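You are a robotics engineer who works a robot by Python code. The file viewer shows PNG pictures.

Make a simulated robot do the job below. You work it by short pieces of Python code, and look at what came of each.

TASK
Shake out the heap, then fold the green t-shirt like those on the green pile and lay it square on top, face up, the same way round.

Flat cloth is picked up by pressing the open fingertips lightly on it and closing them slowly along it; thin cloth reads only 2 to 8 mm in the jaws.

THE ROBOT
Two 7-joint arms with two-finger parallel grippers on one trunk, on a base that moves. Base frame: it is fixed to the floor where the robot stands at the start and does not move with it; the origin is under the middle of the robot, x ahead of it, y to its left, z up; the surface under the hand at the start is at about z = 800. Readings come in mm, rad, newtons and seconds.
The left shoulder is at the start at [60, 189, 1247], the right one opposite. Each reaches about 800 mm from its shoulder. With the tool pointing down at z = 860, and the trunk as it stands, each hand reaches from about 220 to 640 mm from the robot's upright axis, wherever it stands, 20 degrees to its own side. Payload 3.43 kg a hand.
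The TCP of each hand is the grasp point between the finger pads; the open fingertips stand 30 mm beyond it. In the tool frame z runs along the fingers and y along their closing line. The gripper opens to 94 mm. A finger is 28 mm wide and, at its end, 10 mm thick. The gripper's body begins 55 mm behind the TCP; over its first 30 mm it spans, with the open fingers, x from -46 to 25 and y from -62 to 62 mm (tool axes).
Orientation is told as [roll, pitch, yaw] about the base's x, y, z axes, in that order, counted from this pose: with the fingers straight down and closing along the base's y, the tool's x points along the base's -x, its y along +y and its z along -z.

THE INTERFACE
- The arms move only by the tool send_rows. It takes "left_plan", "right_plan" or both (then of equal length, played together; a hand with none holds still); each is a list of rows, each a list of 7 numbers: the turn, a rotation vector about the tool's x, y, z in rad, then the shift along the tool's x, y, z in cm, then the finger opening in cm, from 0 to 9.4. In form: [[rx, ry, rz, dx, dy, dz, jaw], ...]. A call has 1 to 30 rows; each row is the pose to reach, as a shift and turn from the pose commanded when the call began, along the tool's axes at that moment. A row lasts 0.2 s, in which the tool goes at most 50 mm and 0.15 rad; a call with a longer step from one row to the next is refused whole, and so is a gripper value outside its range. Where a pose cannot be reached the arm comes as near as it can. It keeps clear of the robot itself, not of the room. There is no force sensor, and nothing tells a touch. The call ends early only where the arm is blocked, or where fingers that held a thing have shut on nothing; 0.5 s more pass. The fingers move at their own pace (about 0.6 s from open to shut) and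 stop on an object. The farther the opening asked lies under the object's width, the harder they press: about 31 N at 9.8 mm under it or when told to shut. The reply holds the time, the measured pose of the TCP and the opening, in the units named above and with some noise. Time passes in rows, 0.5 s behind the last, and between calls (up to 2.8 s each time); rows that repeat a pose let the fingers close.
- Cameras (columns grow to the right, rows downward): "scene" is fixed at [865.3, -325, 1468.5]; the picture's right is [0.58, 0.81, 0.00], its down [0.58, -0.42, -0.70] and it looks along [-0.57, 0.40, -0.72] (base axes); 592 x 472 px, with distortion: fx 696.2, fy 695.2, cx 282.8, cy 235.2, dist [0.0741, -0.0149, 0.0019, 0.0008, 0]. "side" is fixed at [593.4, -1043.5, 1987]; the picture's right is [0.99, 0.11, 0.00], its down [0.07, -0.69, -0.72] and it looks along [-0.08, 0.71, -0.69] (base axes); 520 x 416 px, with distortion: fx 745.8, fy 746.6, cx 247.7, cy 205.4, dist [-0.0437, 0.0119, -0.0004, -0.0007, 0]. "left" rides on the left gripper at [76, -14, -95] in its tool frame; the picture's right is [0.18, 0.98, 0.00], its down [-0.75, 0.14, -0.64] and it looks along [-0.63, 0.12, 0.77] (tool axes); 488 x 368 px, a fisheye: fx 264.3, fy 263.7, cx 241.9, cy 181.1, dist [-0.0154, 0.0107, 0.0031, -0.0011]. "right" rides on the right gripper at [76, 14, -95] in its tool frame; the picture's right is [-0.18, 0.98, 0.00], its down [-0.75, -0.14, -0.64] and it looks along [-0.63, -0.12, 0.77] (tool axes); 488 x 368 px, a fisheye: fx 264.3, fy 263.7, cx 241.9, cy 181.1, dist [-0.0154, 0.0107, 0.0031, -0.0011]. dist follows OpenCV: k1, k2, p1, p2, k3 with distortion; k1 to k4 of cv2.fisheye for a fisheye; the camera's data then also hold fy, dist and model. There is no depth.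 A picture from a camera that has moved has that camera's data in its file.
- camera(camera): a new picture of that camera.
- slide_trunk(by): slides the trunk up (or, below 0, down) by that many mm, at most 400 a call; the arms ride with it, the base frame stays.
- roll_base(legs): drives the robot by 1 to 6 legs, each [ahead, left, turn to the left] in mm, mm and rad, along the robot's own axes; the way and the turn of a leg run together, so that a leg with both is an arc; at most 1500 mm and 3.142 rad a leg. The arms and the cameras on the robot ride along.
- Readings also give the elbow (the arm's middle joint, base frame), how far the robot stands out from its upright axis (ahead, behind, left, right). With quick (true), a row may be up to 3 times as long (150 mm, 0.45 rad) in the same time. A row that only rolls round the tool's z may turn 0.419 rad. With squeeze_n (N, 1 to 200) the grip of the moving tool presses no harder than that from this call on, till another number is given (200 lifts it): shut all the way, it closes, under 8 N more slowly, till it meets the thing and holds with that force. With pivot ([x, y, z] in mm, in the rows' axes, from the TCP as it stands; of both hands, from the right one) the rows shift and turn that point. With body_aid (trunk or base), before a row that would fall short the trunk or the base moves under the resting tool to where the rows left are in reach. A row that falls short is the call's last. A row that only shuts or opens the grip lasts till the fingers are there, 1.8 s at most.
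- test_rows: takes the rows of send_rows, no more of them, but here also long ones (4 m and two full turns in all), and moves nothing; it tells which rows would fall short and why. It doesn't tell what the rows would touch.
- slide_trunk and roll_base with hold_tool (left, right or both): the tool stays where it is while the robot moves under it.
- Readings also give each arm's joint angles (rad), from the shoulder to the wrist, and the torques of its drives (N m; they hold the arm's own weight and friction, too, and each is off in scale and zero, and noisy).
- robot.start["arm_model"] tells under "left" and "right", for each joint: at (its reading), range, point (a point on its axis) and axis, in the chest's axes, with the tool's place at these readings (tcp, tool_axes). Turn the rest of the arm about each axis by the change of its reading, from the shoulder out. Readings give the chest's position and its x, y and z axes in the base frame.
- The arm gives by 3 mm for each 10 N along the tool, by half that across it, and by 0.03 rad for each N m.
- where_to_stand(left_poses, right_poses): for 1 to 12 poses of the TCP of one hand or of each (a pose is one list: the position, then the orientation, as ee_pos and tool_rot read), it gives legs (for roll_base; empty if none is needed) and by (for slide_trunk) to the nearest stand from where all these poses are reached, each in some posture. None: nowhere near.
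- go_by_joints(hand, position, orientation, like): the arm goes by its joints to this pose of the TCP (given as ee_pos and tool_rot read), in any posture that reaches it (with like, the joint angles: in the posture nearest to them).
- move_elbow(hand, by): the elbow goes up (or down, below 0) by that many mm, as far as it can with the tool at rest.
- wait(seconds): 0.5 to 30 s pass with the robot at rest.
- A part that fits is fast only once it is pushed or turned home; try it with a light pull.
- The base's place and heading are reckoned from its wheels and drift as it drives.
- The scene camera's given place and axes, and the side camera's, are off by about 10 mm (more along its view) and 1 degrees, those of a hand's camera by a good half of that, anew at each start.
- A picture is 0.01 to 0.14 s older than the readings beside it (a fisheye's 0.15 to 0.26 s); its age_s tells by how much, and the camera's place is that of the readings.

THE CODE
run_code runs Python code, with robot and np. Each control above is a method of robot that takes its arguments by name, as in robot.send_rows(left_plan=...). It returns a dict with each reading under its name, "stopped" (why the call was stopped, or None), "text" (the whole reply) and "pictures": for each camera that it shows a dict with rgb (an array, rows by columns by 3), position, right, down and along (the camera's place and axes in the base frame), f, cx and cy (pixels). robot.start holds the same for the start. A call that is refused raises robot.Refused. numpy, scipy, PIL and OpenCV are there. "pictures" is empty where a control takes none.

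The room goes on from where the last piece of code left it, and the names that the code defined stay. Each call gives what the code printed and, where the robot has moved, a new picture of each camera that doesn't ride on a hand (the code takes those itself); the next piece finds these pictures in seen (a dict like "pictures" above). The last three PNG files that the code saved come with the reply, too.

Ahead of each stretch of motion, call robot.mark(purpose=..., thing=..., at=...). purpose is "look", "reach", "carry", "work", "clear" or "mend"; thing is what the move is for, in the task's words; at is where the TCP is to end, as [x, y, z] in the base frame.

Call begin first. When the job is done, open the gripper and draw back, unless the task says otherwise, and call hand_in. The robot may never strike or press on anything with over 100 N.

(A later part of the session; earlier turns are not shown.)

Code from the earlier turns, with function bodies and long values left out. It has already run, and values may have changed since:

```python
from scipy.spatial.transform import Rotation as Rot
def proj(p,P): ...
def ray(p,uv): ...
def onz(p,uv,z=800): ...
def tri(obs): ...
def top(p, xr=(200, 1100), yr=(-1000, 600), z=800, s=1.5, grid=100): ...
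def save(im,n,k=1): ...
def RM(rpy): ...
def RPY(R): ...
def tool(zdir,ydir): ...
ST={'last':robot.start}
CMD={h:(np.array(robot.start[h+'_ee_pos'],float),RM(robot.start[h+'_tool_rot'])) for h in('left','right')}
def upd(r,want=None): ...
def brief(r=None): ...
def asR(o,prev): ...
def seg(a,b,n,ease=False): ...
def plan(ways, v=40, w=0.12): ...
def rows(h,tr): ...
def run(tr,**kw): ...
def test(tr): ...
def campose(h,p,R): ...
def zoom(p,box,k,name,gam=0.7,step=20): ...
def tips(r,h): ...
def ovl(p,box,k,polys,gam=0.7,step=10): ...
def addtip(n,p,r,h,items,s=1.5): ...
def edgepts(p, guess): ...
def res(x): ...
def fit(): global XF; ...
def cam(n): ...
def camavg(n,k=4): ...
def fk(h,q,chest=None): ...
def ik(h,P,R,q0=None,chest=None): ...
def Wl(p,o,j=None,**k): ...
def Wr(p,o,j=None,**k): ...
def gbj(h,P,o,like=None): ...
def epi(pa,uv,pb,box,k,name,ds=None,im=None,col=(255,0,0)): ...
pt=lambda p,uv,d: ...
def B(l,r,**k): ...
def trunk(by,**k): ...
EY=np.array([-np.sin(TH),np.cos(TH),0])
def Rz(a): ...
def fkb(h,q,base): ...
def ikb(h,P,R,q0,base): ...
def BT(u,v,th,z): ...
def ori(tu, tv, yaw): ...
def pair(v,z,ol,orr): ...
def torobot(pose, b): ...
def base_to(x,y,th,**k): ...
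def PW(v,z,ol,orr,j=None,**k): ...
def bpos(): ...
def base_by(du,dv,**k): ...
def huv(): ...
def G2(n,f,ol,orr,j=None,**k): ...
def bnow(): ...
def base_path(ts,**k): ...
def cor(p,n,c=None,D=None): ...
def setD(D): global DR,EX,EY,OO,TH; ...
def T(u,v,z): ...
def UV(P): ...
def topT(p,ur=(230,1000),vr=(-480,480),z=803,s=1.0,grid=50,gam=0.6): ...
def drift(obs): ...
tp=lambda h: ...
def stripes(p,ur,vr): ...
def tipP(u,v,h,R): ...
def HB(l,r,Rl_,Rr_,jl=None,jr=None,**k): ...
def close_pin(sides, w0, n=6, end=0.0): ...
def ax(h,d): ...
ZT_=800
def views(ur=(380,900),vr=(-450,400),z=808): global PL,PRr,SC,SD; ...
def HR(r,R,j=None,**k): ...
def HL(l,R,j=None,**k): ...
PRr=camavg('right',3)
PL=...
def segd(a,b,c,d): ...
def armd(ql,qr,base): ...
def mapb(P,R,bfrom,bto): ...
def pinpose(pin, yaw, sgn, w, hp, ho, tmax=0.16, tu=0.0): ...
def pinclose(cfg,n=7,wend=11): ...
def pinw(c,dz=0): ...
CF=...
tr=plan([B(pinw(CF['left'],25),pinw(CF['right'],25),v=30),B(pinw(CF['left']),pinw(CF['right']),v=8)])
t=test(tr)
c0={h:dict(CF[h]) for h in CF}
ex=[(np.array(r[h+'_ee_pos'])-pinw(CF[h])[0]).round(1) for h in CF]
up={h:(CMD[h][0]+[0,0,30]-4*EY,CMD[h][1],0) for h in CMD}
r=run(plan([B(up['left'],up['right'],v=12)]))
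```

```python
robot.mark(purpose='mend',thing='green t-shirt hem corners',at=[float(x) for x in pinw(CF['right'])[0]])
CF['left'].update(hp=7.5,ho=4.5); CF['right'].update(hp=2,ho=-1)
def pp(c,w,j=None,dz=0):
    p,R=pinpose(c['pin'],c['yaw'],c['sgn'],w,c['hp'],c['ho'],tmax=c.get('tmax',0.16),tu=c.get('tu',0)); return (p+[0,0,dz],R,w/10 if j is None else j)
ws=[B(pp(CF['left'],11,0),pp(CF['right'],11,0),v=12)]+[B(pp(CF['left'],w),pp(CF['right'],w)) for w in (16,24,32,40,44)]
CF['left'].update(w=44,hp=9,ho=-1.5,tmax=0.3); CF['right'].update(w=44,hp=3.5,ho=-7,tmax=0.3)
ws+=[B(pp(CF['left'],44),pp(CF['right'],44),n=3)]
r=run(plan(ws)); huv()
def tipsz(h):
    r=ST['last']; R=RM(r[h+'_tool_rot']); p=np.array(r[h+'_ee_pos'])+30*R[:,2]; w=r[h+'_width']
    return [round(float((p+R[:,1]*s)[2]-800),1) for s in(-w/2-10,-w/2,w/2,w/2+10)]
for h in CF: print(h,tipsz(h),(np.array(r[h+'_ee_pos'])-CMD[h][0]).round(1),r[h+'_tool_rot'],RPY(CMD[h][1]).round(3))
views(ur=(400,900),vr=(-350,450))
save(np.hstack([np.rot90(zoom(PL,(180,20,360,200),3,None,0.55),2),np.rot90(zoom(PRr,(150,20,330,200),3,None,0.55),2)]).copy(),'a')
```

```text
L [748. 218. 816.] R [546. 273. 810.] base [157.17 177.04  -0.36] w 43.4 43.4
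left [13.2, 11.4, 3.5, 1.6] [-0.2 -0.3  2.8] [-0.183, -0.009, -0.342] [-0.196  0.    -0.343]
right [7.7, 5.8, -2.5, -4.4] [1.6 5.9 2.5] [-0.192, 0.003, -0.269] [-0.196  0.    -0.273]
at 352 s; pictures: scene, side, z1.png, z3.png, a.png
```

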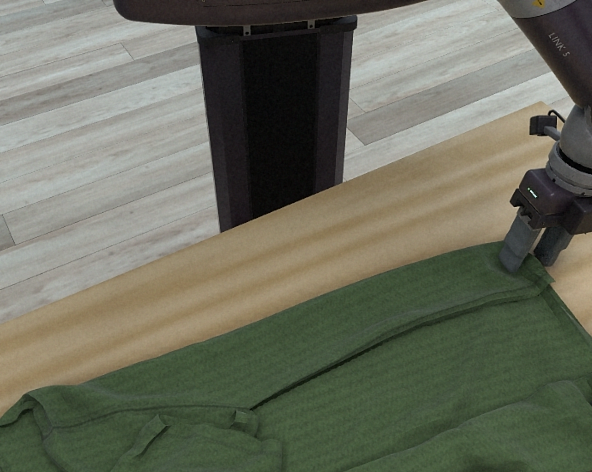

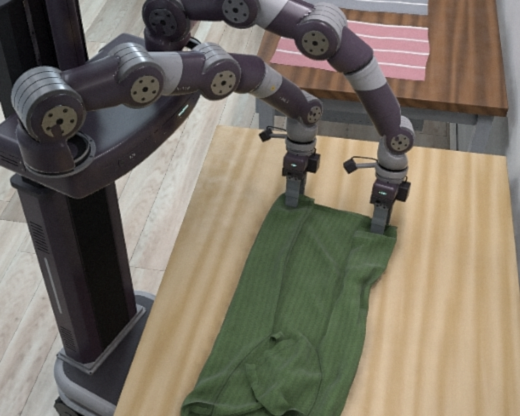

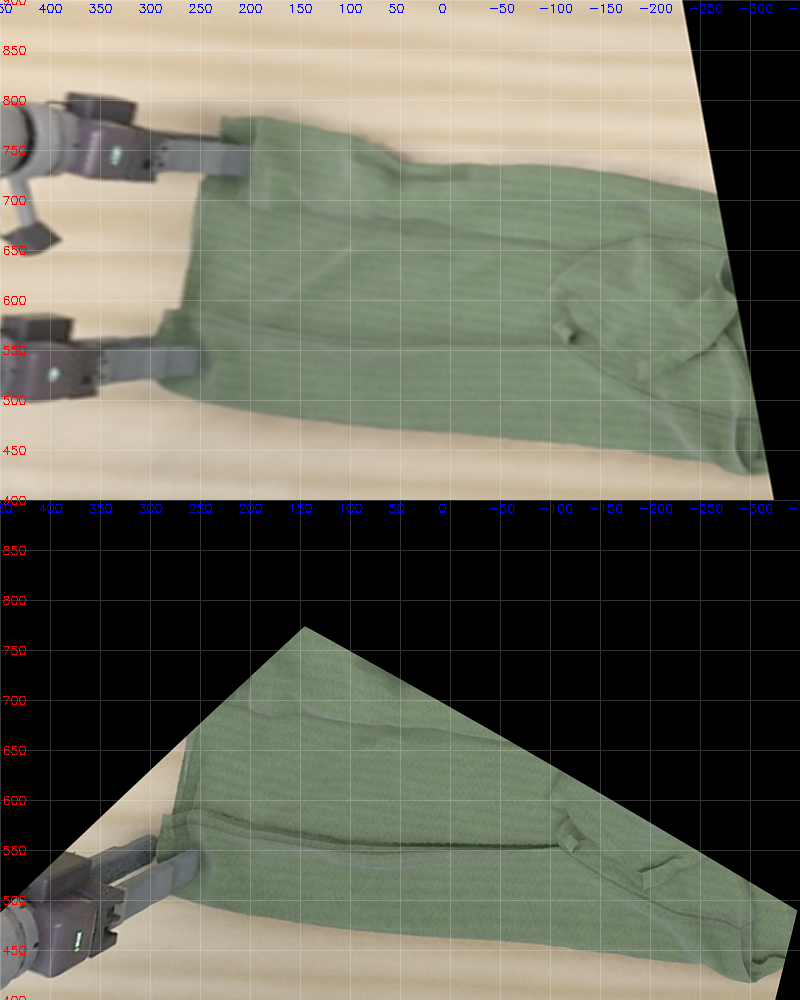

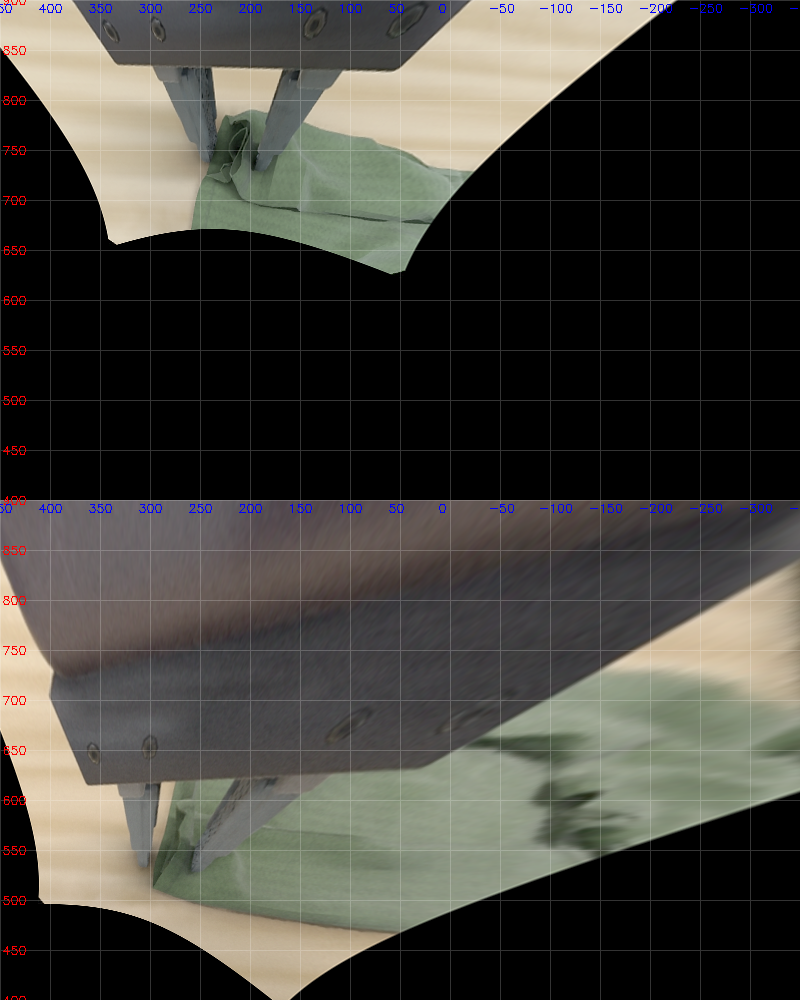

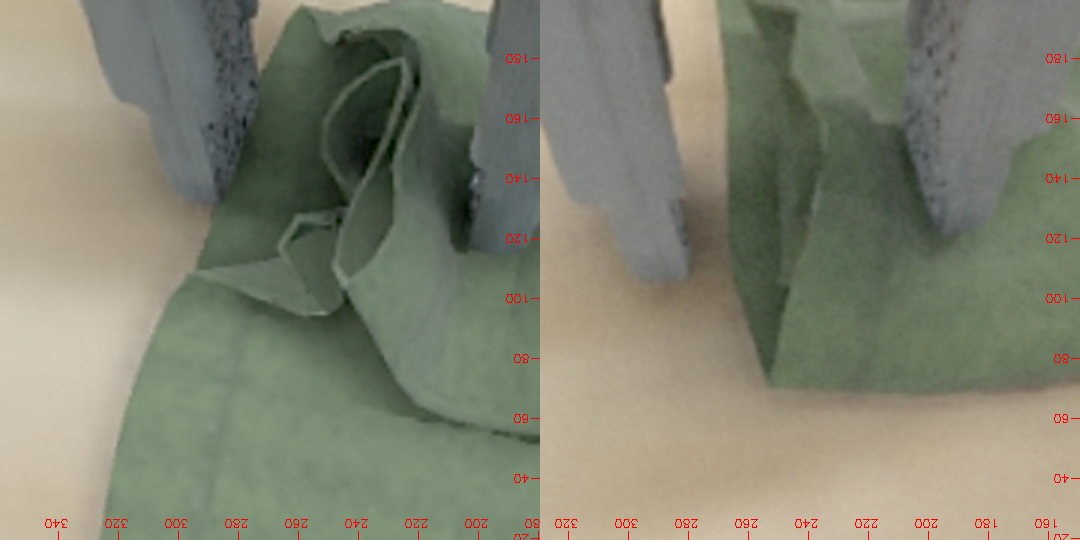

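```python
def pinclose(cfg,n=7,wend=11):
    tr={h:[] for h in cfg}
    for h,c in cfg.items():
        for i in range(1,n+1):
            w=c['w']+(wend-c['w'])*i/n; tr[h].append(pp(c,w))
        tr[h]+=[pp(c,wend,0.0)]*2
    return tr
CF['left'].update(hp=4.6,ho=-0.5,tmax=0.25); CF['right'].update(hp=-1.4,ho=-6.5,tmax=0.25)
robot.mark(purpose='mend',thing='green t-shirt hem corners',at=[float(x) for x in pp(CF['right'],11)[0]])
tr=plan([B(pp(CF['left'],44),pp(CF['right'],44),n=2)]); t2=pinclose(CF)
r=run({h:tr[h]+t2[h] for h in tr}); huv()
for h in CF: print(h,tipsz(h))
robot.mark(purpose='work',thing='green t-shirt hem (half fold)',at=[float(x) for x in CMD['right'][0]+[0,0,35]])
up={h:(CMD[h][0]+[0,0,36]-4*EY,CMD[h][1],0) for h in CMD}
r=run(plan([B(up['left'],up['right'],v=12)])); huv()
views(ur=(400,900),vr=(-350,450))
save(np.hstack([np.rot90(zoom(PL,(180,20,360,200),3,None,0.55),2),np.rot90(zoom(PRr,(150,20,330,200),3,None,0.55),2)]).copy(),'a')
```

```text
L [744. 203. 814.] R [546. 265. 810.] base [157.16 177.14  -0.36] w 6.1 6.1
left [8.7, 6.2, 4.8, 2.3]
right [2.4, -0.0, -1.5, -4.0]
L [744. 199. 850.] R [546. 261. 846.] base [157.17 177.04  -0.36] w 4.1 4.6
at 360 s; pictures: scene, side, z1.png, z3.png, a.png
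```

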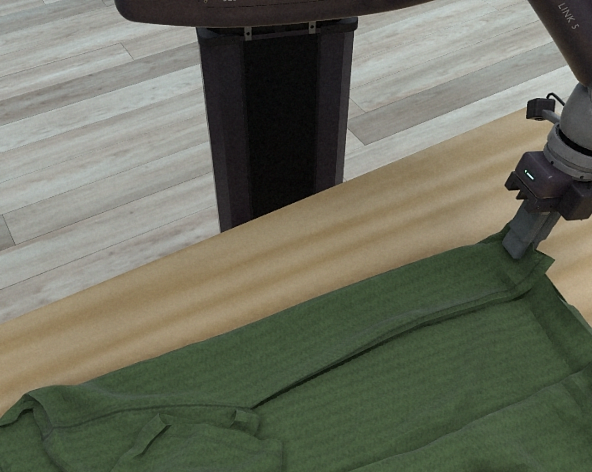

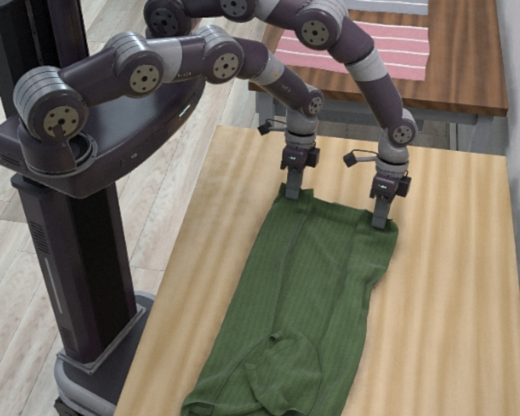

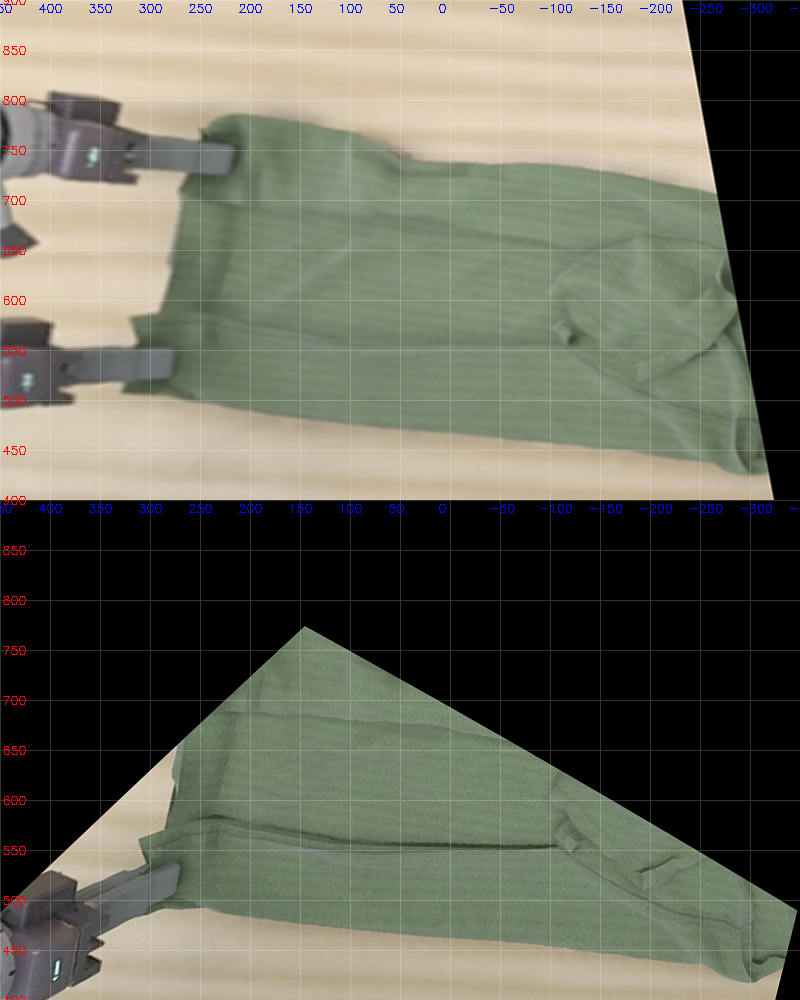

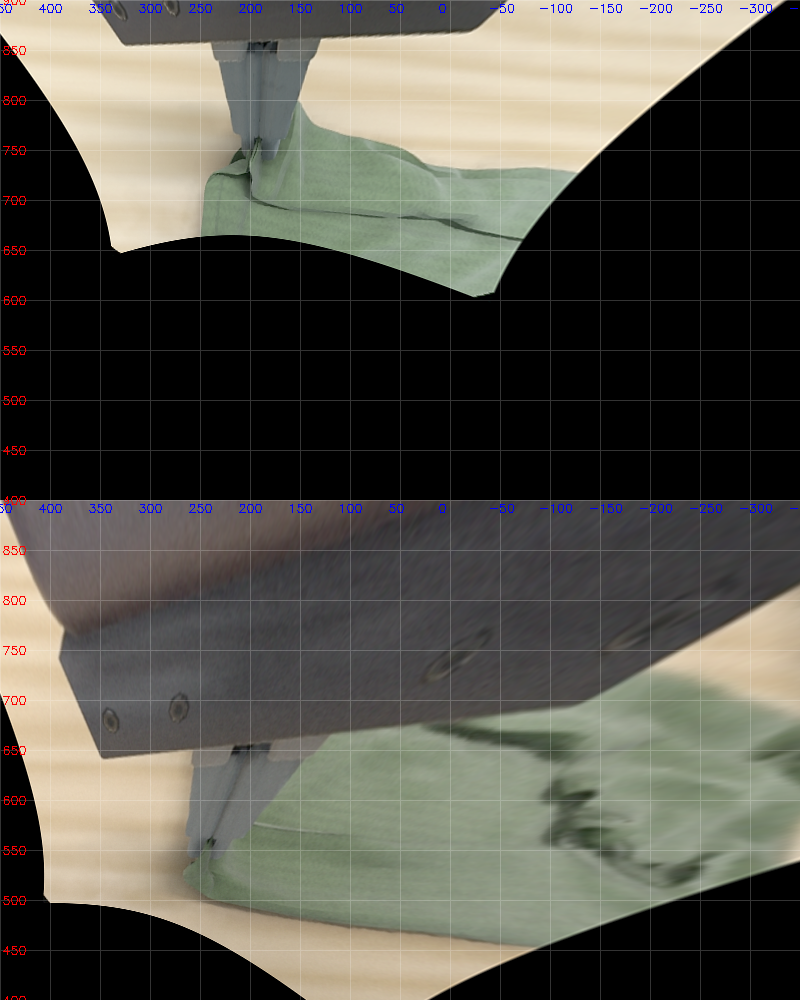

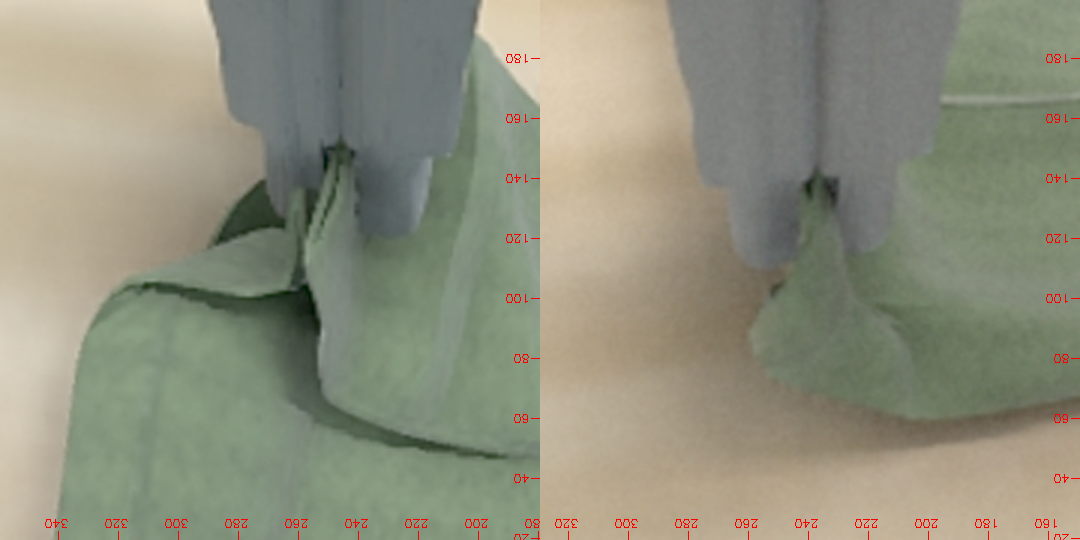

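```python
def sync():
    r=ST['last']
    for h in CMD: print(h,'meas-cmd',(np.array(r[h+'_ee_pos'])-CMD[h][0]).round(1),Rot.from_matrix(CMD[h][1].T@RM(r[h+'_tool_rot'])).as_rotvec().round(3))
sync()
def tipuv(h): return UV(CMD[h][0]+30*CMD[h][1][:,2])
A0={h:tipuv(h)[:2] for h in CMD}; print(A0)
A1={'left':np.array([651,-357.]),'right':np.array([447,-320.])}
def lean(t,yaw): return ori(0,0,yaw)@Rot.from_rotvec([t,0,0]).as_matrix()
print([ (lean(s,0)[:,2]@EY).round(2) for s in (0.2,-0.2)])
```

```text
left meas-cmd [-0.7 -0.1 -4.4] [-0.008 -0.001  0.003]
right meas-cmd [-0.4 -1.8 -2.7] [0.002 0.006 0.008]
{'left': array([743.3716125 , 196.15602041]), 'right': array([544.96368981, 258.03973189])}
[np.float64(-0.2), np.float64(0.2)]
at 360 s; pictures: none, as the robot has not moved
```

```python
def resync(hs=('left','right')):
    r=ST['last']
    for h in hs: CMD[h]=(np.array(r[h+'_ee_pos'],float),RM(r[h+'_tool_rot']))
resync(); A0={h:tipuv(h)[:2] for h in CMD}; print(A0,np.linalg.norm(A0['left']-A0['right']),[tipuv(h)[2] for h in CMD])
def lean(t,yaw): return ori(0,0,yaw)@Rot.from_rotvec([-t,0,0]).as_matrix()   # t>0: fingers point toward the +y side
def fp(h,x,z,t,yaw=-0.19):
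    q=A0[h]+(A1[h]-A0[h])*x/585.; R=lean(t,yaw); return (tipP(q[0],q[1],z+(2.5 if h=='left' else -3.5),R),R,0)
def chk(L,R_,b,q):
    a=ikb('left',L[0],L[1],q[0],b); c=ikb('right',R_[0],R_[1],q[1],b)
    print('  ',a,c,armd(a[0],c[0],b).min()); return (a[0],c[0])
q=(ST['last']['left_joint angles'],ST['last']['right_joint angles']); b0=bnow(); print(armd(q[0],q[1],b0).min())
q=chk(fp('left',235,222,0.05),fp('right',235,222,0.05),b0,q)
b1=BT(205,-45,np.radians(-20),b0[3])
q=chk(fp('left',235,222,0.05),fp('right',235,222,0.05),b1,q)
b2=BT(183,-183,np.radians(-20),b0[3])
q=chk(fp('left',375,222,0.05),fp('right',375,222,0.05),b2,q)
q=chk(fp('left',585,10,0.33),fp('right',585,10,0.33),b2,q)
wsA=[B(fp('left',60,72,-0.18,-0.22),fp('right',60,72,-0.18),v=22),B(fp('left',235,222,0.05),fp('right',235,222,0.05),v=28)]
t=test(plan(wsA))
```

```text
{'left': array([742.77465552, 196.23849378]), 'right': array([544.55900951, 256.18010452])} 207.0807548293321 [np.float64(834.838657003462), np.float64(832.5412409193701)]
112.0
   (array([-0.36,  1.14, -0.21,  1.24, -0.05,  0.93,  0.56]), 15.2, 0.068, 534) (array([-0.46,  0.41,  0.37,  1.87,  0.11,  0.48,  0.19]), 0.0, 0.0, 357) 115.0
   (array([-0.03,  0.71, -0.05,  1.9 , -0.09,  0.59,  0.26]), 0.0, 0.0, 406) (array([-1.05,  0.53,  0.31,  1.72,  0.06,  0.55,  0.83]), 0.0, 0.0, 399) 101.0
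   (array([-0.01,  0.71, -0.05,  1.91, -0.09,  0.59,  0.25]), 0.0, 0.0, 404) (array([-1.05,  0.52,  0.31,  1.72,  0.06,  0.54,  0.84]), 0.0, 0.0, 398) 102.0
   (array([-0.54,  1.64, -0.21,  1.02, -0.31,  0.93,  0.91]), 1.8, 0.008, 560) (array([-0.3 ,  0.37,  1.63,  1.01,  1.32,  0.34, -1.16]), 0.0, 0.0, 334) 160.0
13 rows: left hand would fall short: row 12, 13 (row 12: joint 6 at its end (1 is at the shoulder); short by 17.0 mm and 0.017 rad; no clear posture reaches the last pose from here; it does with the base 100.0 mm ahead and 0.0 to the left; it does with the tool turned by [-0.07, -0.244, -0.017] rad about the base axes; with body_aid the robot looks for a place from which the rows are in reach)
at 360 s; pictures: scene, side
```

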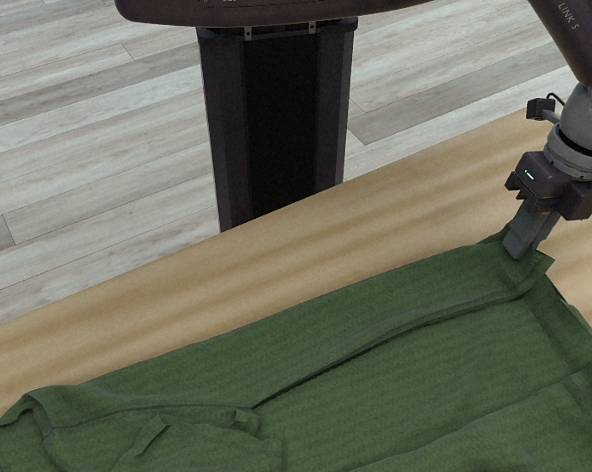

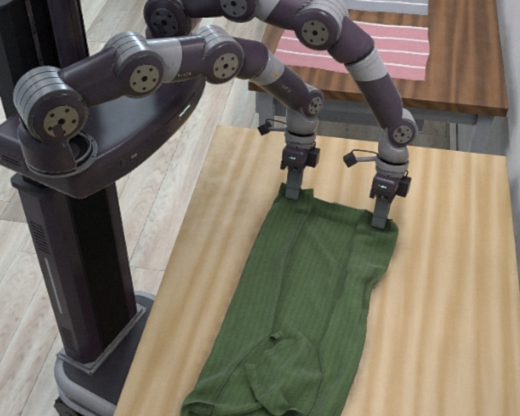

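```python
q0=(ST['last']['left_joint angles'],ST['last']['right_joint angles'])
qa=chk(fp('left',225,215,-0.2),fp('right',225,215,-0.2),b0,q0)
for u,v,th in [(190,-10,-35),(190,-30,-40),(200,-50,-45),(170,-30,-40)]:
    print(u,v,th)
    b1=BT(u,v,np.radians(th),b0[3]); q=chk(fp('left',225,215,-0.2),fp('right',225,215,-0.2),b1,qa)
    b2=BT(u-24,v-148,np.radians(th),b0[3])
    q=chk(fp('left',480,115,0.1),fp('right',480,115,0.1),b2,q)
    q=chk(fp('left',585,10,0.35),fp('right',585,10,0.35),b2,q)
```

```text
(array([-0.25,  0.93,  0.24,  0.99,  0.23,  0.92,  0.28]), 0.0, 0.0, 531) (array([-0.63,  0.52,  0.32,  1.79, -0.31,  0.62,  0.72]), 0.0, 0.0, 382) 112.0
190 -10 -35
   (array([ 0.4 ,  0.36,  0.56,  1.66,  0.37,  0.59, -0.28]), 0.0, 0.0, 377) (array([-1.24,  0.8 ,  0.18,  1.41, -0.17,  0.91,  0.93]), 0.0, 0.0, 475) 69.0
   (array([-0.01,  0.68,  0.62,  1.37, -0.18,  0.53,  0.59]), 0.0, 0.0, 426) (array([-0.91,  0.59,  0.66,  1.57,  0.32,  0.29,  0.18]), 0.0, 0.0, 381) 146.0
   (array([-0.3 ,  1.38,  0.28,  0.82, -0.33,  0.93,  0.95]), 0.0, 0.0, 546) (array([-0.45,  0.61,  1.36,  0.91,  0.97,  0.43, -0.89]), 0.0, 0.0, 392) 175.0
190 -30 -40
   (array([ 0.57,  0.32,  0.59,  1.71,  0.37,  0.57, -0.38]), 0.0, 0.0, 361) (array([-1.33,  1.03, -0.21,  1.54, -0.17,  0.93,  0.93]), 2.8, 0.013, 492) 47.0
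   (array([ 0.13,  0.58,  0.72,  1.43, -0.21,  0.46,  0.57]), 0.0, 0.0, 400) (array([-1.02,  0.9 ,  0.12,  1.83,  0.35,  0.26,  0.17]), 0.0, 0.0, 400) 127.0
   (array([-0.18,  1.21,  0.48,  0.91, -0.37,  0.81,  0.98]), 0.0, 0.0, 516) (array([-0.59,  0.76,  1.04,  1.14,  1.14,  0.39, -1.03]), 0.0, 0.0, 404) 176.0
200 -50 -45
   (array([ 0.75,  0.25,  0.63,  1.78,  0.38,  0.55, -0.49]), 0.0, 0.0, 340) (array([-1.43,  1.05, -0.21,  1.5 , -0.16,  0.93,  0.94]), 6.5, 0.03, 497) 23.0
   (array([ 0.28,  0.44,  0.87,  1.48, -0.25,  0.39,  0.55]), 0.0, 0.0, 367) (array([-1.13,  0.94,  0.07,  1.82,  0.32,  0.28,  0.23]), 0.0, 0.0, 409) 117.0
   (array([-0.07,  1.04,  0.68,  0.98, -0.43,  0.7 ,  1.04]), 0.0, 0.0, 481) (array([-0.71,  0.77,  1.03,  1.13,  1.14,  0.38, -0.99]), 0.0, 0.0, 408) 184.0
170 -30 -40
   (array([ 0.58,  0.37,  0.56,  1.64,  0.35,  0.61, -0.36]), 0.0, 0.0, 381) (array([-1.31,  1.06, -0.21,  1.49, -0.17,  0.93,  0.91]), 7.3, 0.034, 500) 52.0
   (array([ 0.16,  0.64,  0.66,  1.39, -0.2 ,  0.5 ,  0.52]), 0.0, 0.0, 416) (array([-1.  ,  0.97,  0.03,  1.79,  0.29,  0.31,  0.21]), 0.0, 0.0, 419) 128.0
   (array([-0.15,  1.27,  0.41,  0.87, -0.37,  0.85,  0.94]), 0.0, 0.0, 528) (array([-0.59,  0.87,  0.87,  1.19,  1.11,  0.39, -0.99]), 0.0, 0.0, 421) 172.0
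at 360 s; pictures: none, as the robot has not moved
```

```python
qa=chk(fp('left',205,198,-0.17),fp('right',205,198,-0.17),b0,q0)
d=(A1['left']+A1['right']-A0['left']-A0['right'])/2/585; print(d)
ub,vb,_=bpos()
b1=BT(ub+d[0]*185,vb+d[1]*185,bpos()[2],b0[3]); print(ub+d[0]*185,vb+d[1]*185)
qb=chk(fp('left',390,198,-0.17),fp('right',390,198,-0.17),b1,qa)
qb=chk(fp('left',420,170,-0.1),fp('right',420,170,-0.1),b1,qb)
for u,v,th in [(200,-200,-20),(170,-200,-20),(200,-220,-12),(200,-190,-25)]:
    print(u,v,th)
    b2=BT(u,v,np.radians(th),b0[3]); q=chk(fp('left',420,170,-0.1),fp('right',420,170,-0.1),b2,qb)
    q=chk(fp('left',585,10,0.35),fp('right',585,10,0.35),b2,q)
```

```text
(array([-0.23,  0.93,  0.26,  1.02,  0.2 ,  0.88,  0.27]), 0.0, 0.0, 525) (array([-0.66,  0.56,  0.34,  1.76, -0.27,  0.59,  0.72]), 0.0, 0.0, 388) 117.0
[-0.16182365 -0.96531504]
127.23528650036192 -1.5427511239887792
   (array([-0.22,  0.92,  0.26,  1.02,  0.21,  0.88,  0.26]), 0.0, 0.0, 524) (array([-0.65,  0.55,  0.34,  1.76, -0.27,  0.58,  0.72]), 0.0, 0.0, 386) 120.0
   (array([-0.3 ,  1.07,  0.21,  0.89,  0.11,  0.93,  0.4 ]), 0.0, 0.0, 545) (array([-0.54,  0.57,  0.39,  1.81, -0.23,  0.42,  0.58]), 0.0, 0.0, 369) 122.0
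200 -200 -20
   (array([-0.01,  0.49,  0.57,  1.61,  0.22,  0.47, -0.03]), 0.0, 0.0, 385) (array([-1.09,  0.62,  0.36,  1.72, -0.12,  0.52,  1.04]), 0.0, 0.0, 391) 100.0
   (array([-0.55,  1.37,  0.27,  0.84, -0.34,  0.91,  0.95]), 0.0, 0.0, 544) (array([-0.34,  0.95,  0.65,  1.85, -0.78, -0.5 ,  0.92]), 0.0, 0.0, 321) 114.0
170 -200 -20
   (array([ 0.02,  0.57,  0.52,  1.51,  0.19,  0.54, -0.02]), 0.0, 0.0, 413) (array([-1.04,  0.68,  0.32,  1.64, -0.11,  0.58,  0.98]), 0.0, 0.0, 414) 102.0
   (array([-0.5 ,  1.63, -0.21,  1.03, -0.34,  0.93,  0.9 ]), 1.8, 0.008, 559) (array([-0.35,  1.02,  0.49,  1.85, -0.89, -0.45,  1.04]), 0.0, 0.0, 344) 117.0
200 -220 -12
   (array([-0.12,  0.54,  0.54,  1.54,  0.2 ,  0.52, -0.04]), 0.0, 0.0, 405) (array([-1.04,  0.61,  0.37,  1.75, -0.11,  0.51,  1.11]), 0.0, 0.0, 385) 100.0
   (array([-0.65,  1.49,  0.07,  0.9 , -0.34,  0.93,  0.91]), 0.0, 0.0, 554) (array([-0.29,  0.89,  0.78,  1.84, -0.66, -0.57,  0.87]), 0.0, 0.0, 302) 98.0
200 -190 -25
   (array([ 0.07,  0.45,  0.59,  1.65,  0.23,  0.44, -0.03]), 0.0, 0.0, 373) (array([-1.13,  0.64,  0.35,  1.7 , -0.12,  0.53,  0.99]), 0.0, 0.0, 397) 100.0
   (array([-0.48,  1.33,  0.32,  0.88, -0.34,  0.88,  0.98]), 0.0, 0.0, 536) (array([-0.39,  0.99,  0.55,  1.85, -0.87, -0.46,  0.97]), 0.0, 0.0, 334) 121.0
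at 360 s; pictures: none, as the robot has not moved
```

```python
wsA=[B(fp('left',60,72,-0.22,-0.22),fp('right',60,72,-0.14),v=22),B(fp('left',205,198,-0.2),fp('right',205,198,0.1),v=28)]
tr=plan(wsA); t=test(tr)
robot.mark(purpose='work',thing='green t-shirt hem (half fold)',at=[float(x) for x in fp('right',585,10,0.3)[0]])
if 'every row' in t['text']:
    r=run(tr); huv()
    if not r['stopped']:
        views(ur=(380,880),vr=(-450,350))
```

```text
12 rows: every row is in reach
L [ 711.    5. 1011.] R [ 510.   53. 1005.] base [157.17 177.04  -0.36] w 4.1 4.4
at 364 s; pictures: scene, side, z2.png, z1.png, z3.png
```

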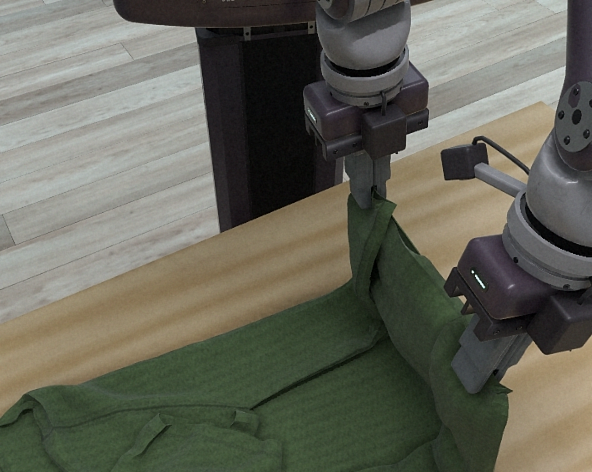

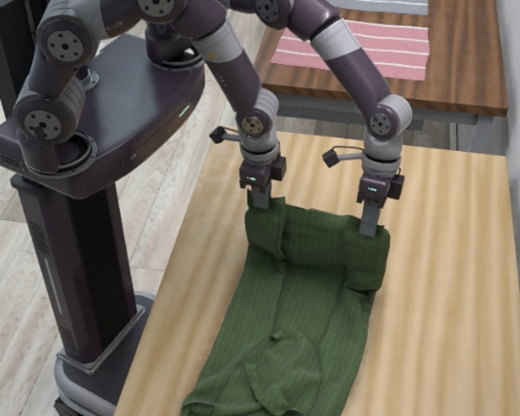

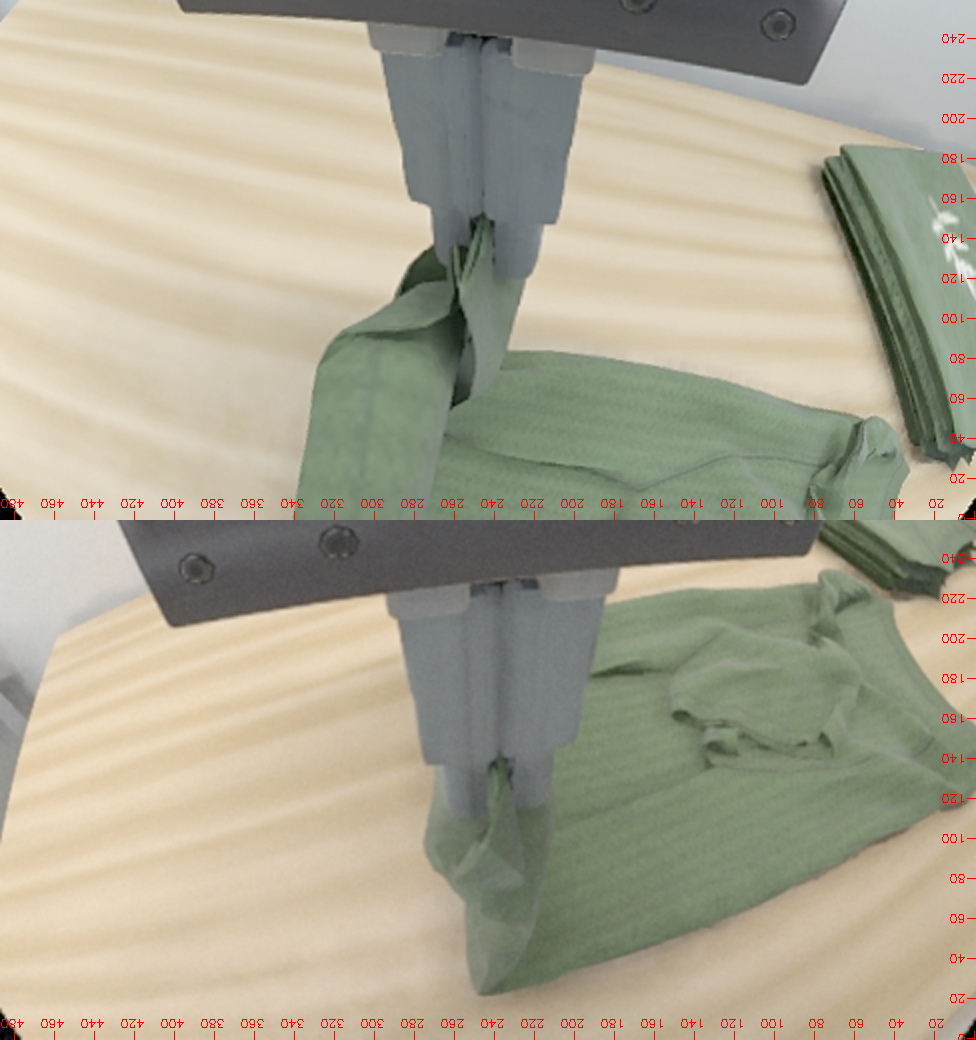

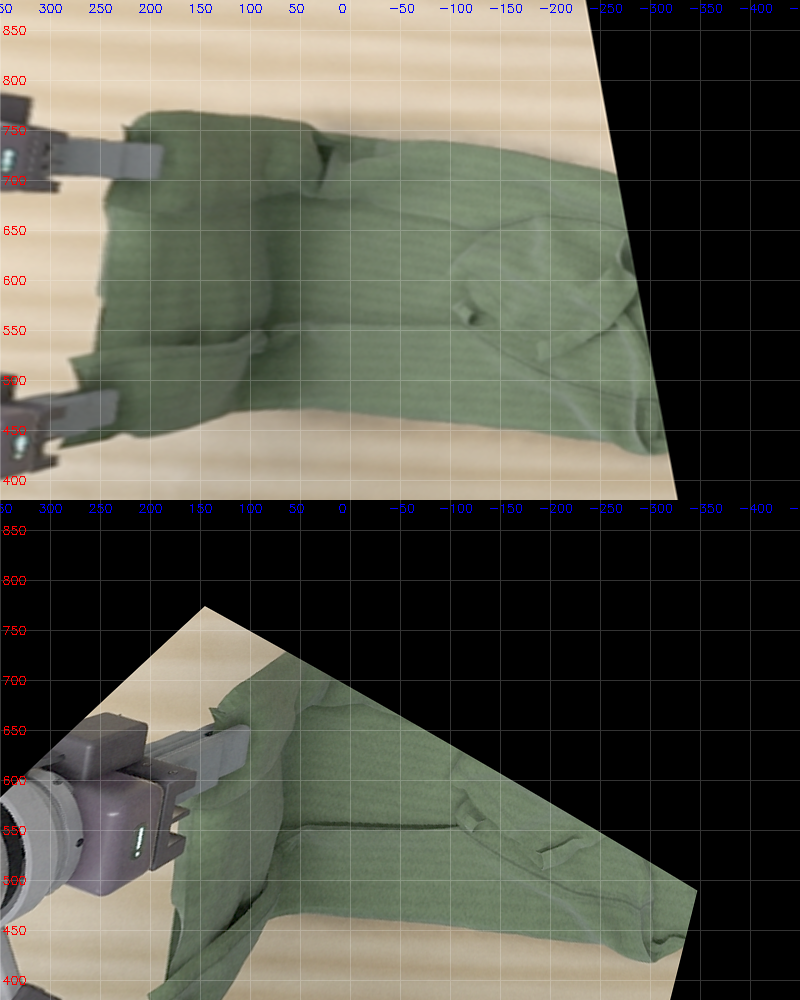

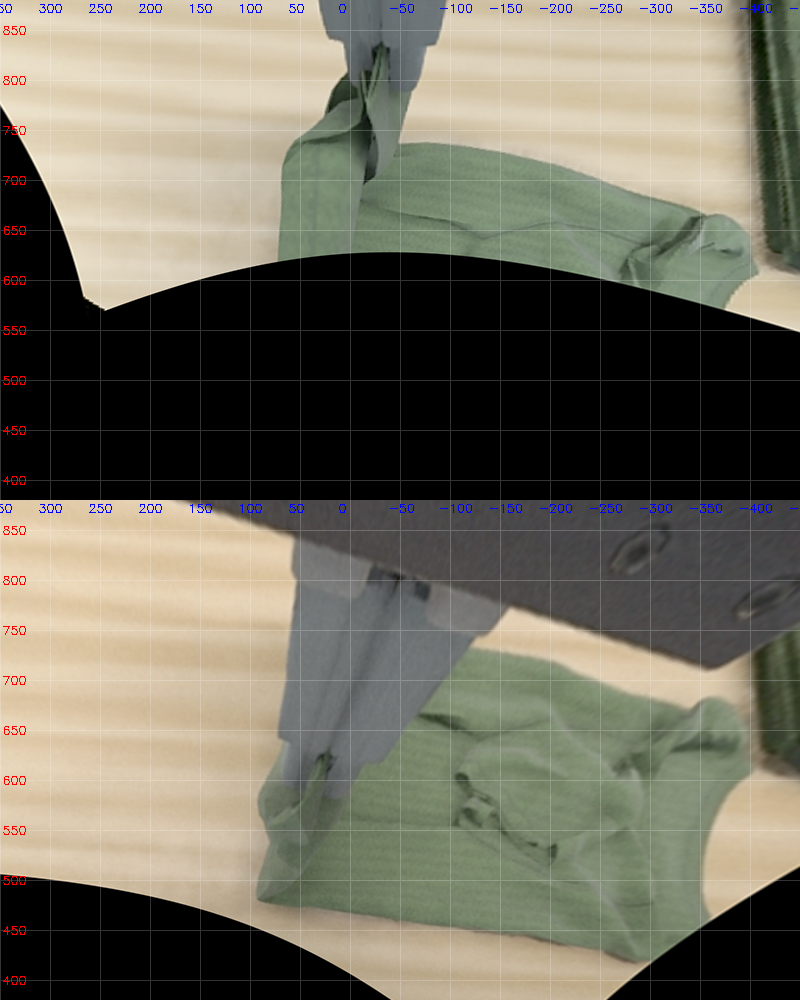

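```python
r=base_by(d[0]*185,d[1]*185); huv(); sync()
if not r['stopped']:
    resync()
    tr=plan([B(fp('left',420,172,-0.2),fp('right',420,172,0.15),v=22)]); t=test(tr)
    if 'every row' in t['text']:
        r=run(tr)
        r=base_to(*BT(205,-200,np.radians(-20),0)[:3],hold_tool='both'); huv(); sync(); brief()
    views(ur=(380,880),vr=(-500,300))
```

```text
L [ 681. -177. 1012.] R [ 484. -123. 1005.] base [130.41  -1.01  -0.35] w 4.1 4.4
left meas-cmd [0. 0. 0.] [0. 0. 0.]
right meas-cmd [-4.9 -4.2  0.5] [-0.001 -0.005 -0.003]
2 rows: every row is in reach
L [ 677. -199.  985.] R [ 474. -159.  979.] base [ 181.31 -144.17   -0.35] w 4.1 4.4
left meas-cmd [ 0.7  0.7 -0.1] [-0.003  0.    -0.004]
right meas-cmd [ 0.3  0.7 -0.7] [-0.002  0.002  0.001]
t 371.2 stopped None
  left [671.1, -263.3, 1003.8] [-0.197, 0.001, -0.27] w 4.1 q [-0.058, 0.569, 0.525, 1.487, 0.377, 0.546, -0.098]
  right [469.9, -213.2, 997.5] [0.152, 0.002, -0.274] w 4.4 q [-0.829, 0.424, 0.539, 1.871, 0.517, 0.244, 0.168]
  base [179.7, -171.9, -0.433] chest [182.3, -173.2, 1241.4]
at 371 s; pictures: scene, side, z2.png, z1.png, z3.png
```

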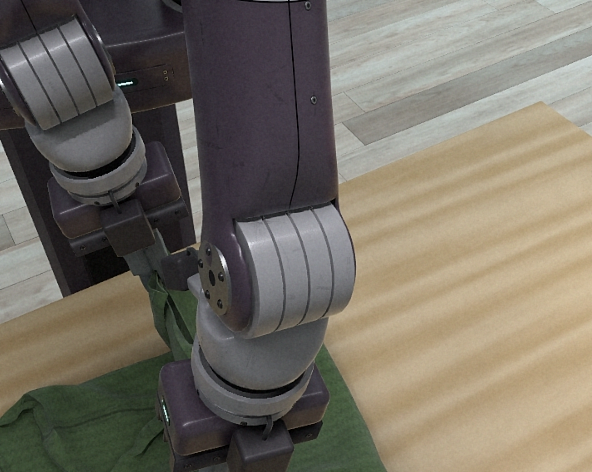

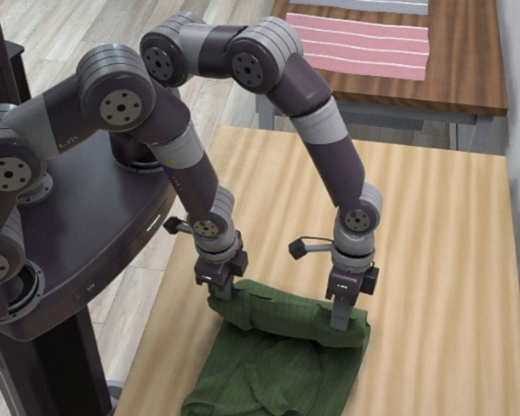

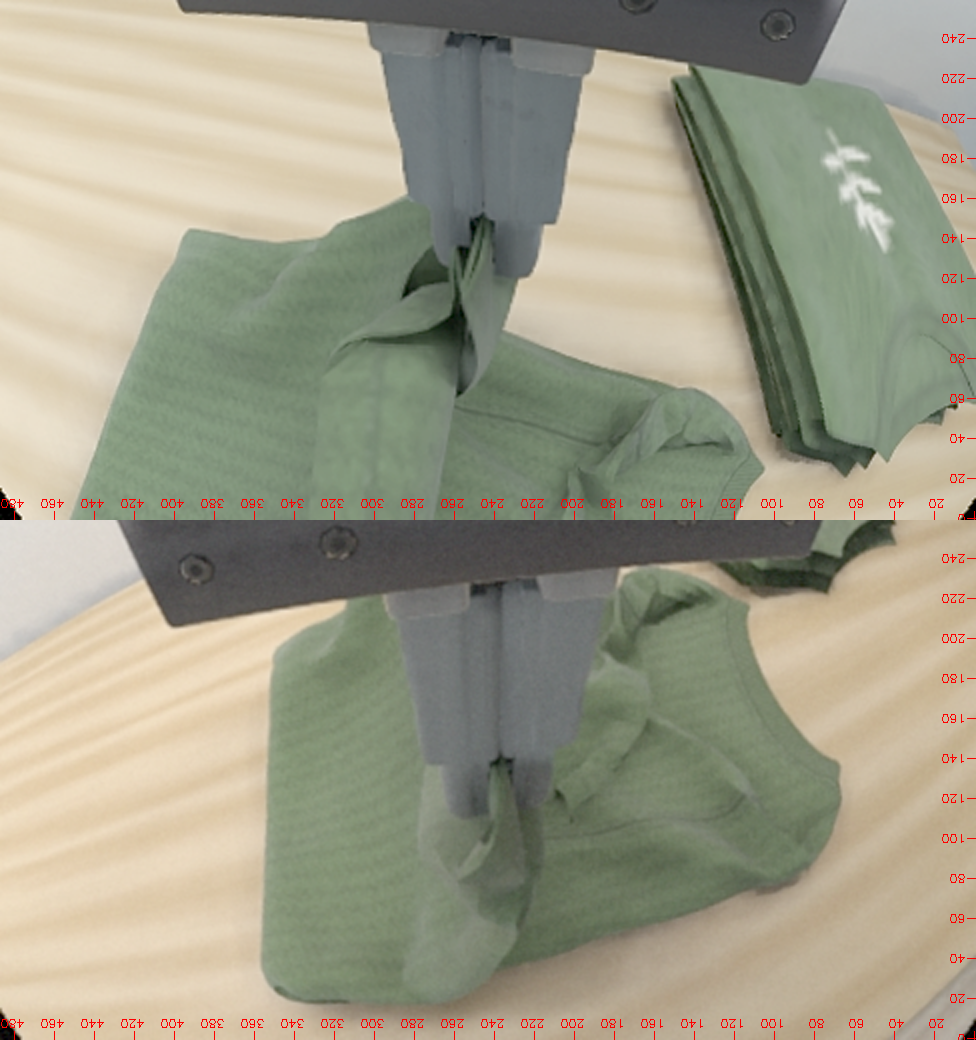

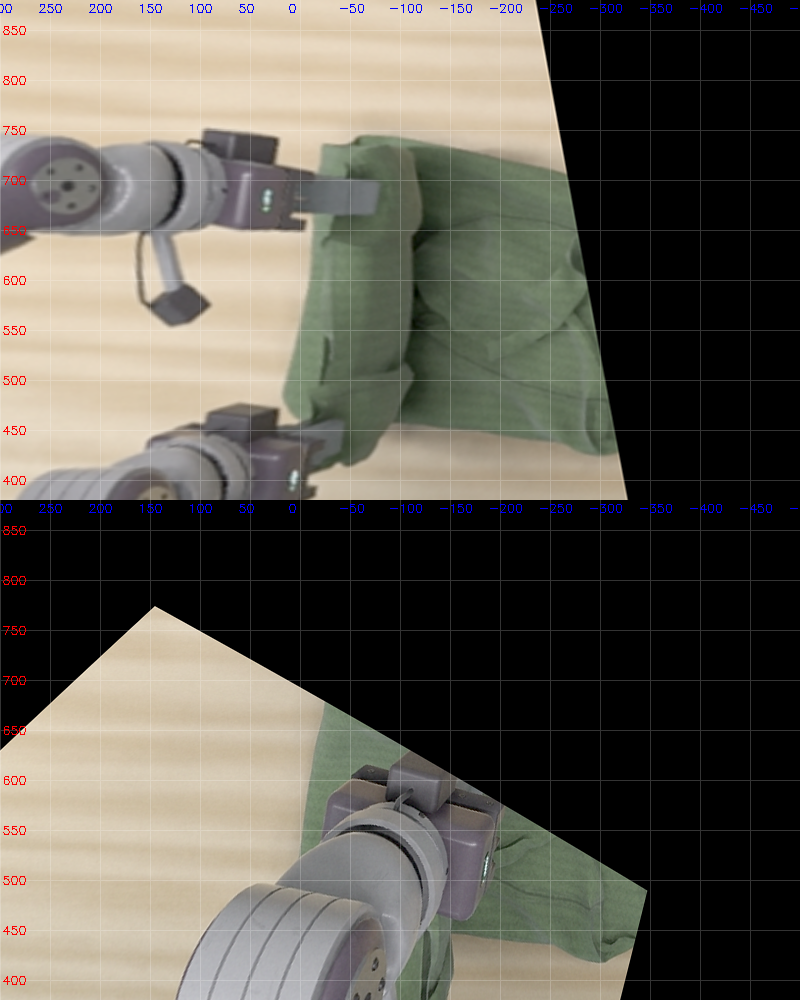

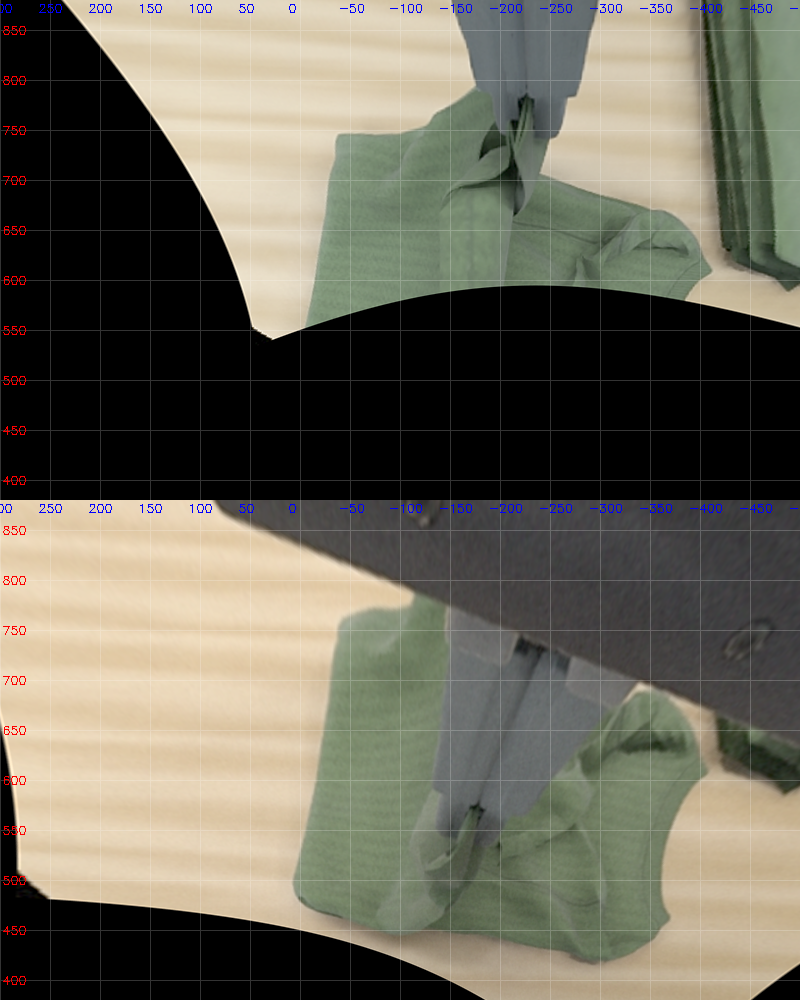

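```python
print(r['text'][:300])
tr=plan([B(fp('left',495,100,-0.05),fp('right',495,100,0.2),v=22)]); t=test(tr)
if 'every row' in t['text']:
    r=run(tr)
    r=base_to(*BT(205,-215,np.radians(-20),0)[:3],hold_tool='both'); print(r['text'][:200]); huv(); sync(); brief()
    views(ur=(380,880),vr=(-500,100))
    save(np.vstack([topT(PL,ur=(520,780),vr=(-500,-150),z=804,s=0.4),topT(PRr,ur=(380,700),vr=(-500,-150),z=804,s=0.4)]),'z3')
```

```text
t: 371.2
left_ee_pos: [671.1, -263.3, 1003.8]
left_tool_rot: [-0.197, 0.001, -0.27]
left_width: 4.1
left_joint angles: [-0.058, 0.569, 0.525, 1.487, 0.377, 0.546, -0.098]
left_joint torques: [-0.51, -19.13, -9.62, -2.77, 0.32, 0.02, 0.24]
left_elbow: [527.8, -143.1, 1416.8]
right_ee_pos: [469.9, -21
5 rows: every row is in reach
t: 375.6
left_ee_pos: [651.7, -337.4, 932.1]
left_tool_rot: [-0.049, 0.0, -0.265]
left_width: 4.1
left_joint angles: [-0.197, 0.716, 0.56, 1.475, 0.122, 0.377, 0.253]
left_joint torques: [-0.89, -19.3
L [ 665. -271.  913.] R [ 462. -234.  907.] base [ 196.08 -206.85   -0.35] w 4.1 4.4
left meas-cmd [ 0.1  0.6 -0.4] [-0.001 -0.    -0.008]
right meas-cmd [ 0.2  0.  -0.6] [-0.004  0.004 -0.001]
t 375.6 stopped None
  left [651.7, -337.4, 932.1] [-0.049, 0.0, -0.265] w 4.1 q [-0.197, 0.716, 0.56, 1.475, 0.122, 0.377, 0.253]
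  right [450.8, -287.9, 925.3] [0.204, 0.004, -0.272] w 4.4 q [-0.808, 0.222, 1.215, 1.487, 1.049, 0.19, -0.386]
  base [189.2, -235.6, -0.436] chest [196.5, -236.7, 1241.4]
at 376 s; pictures: scene, side, z2.png, z1.png, z3.png
```

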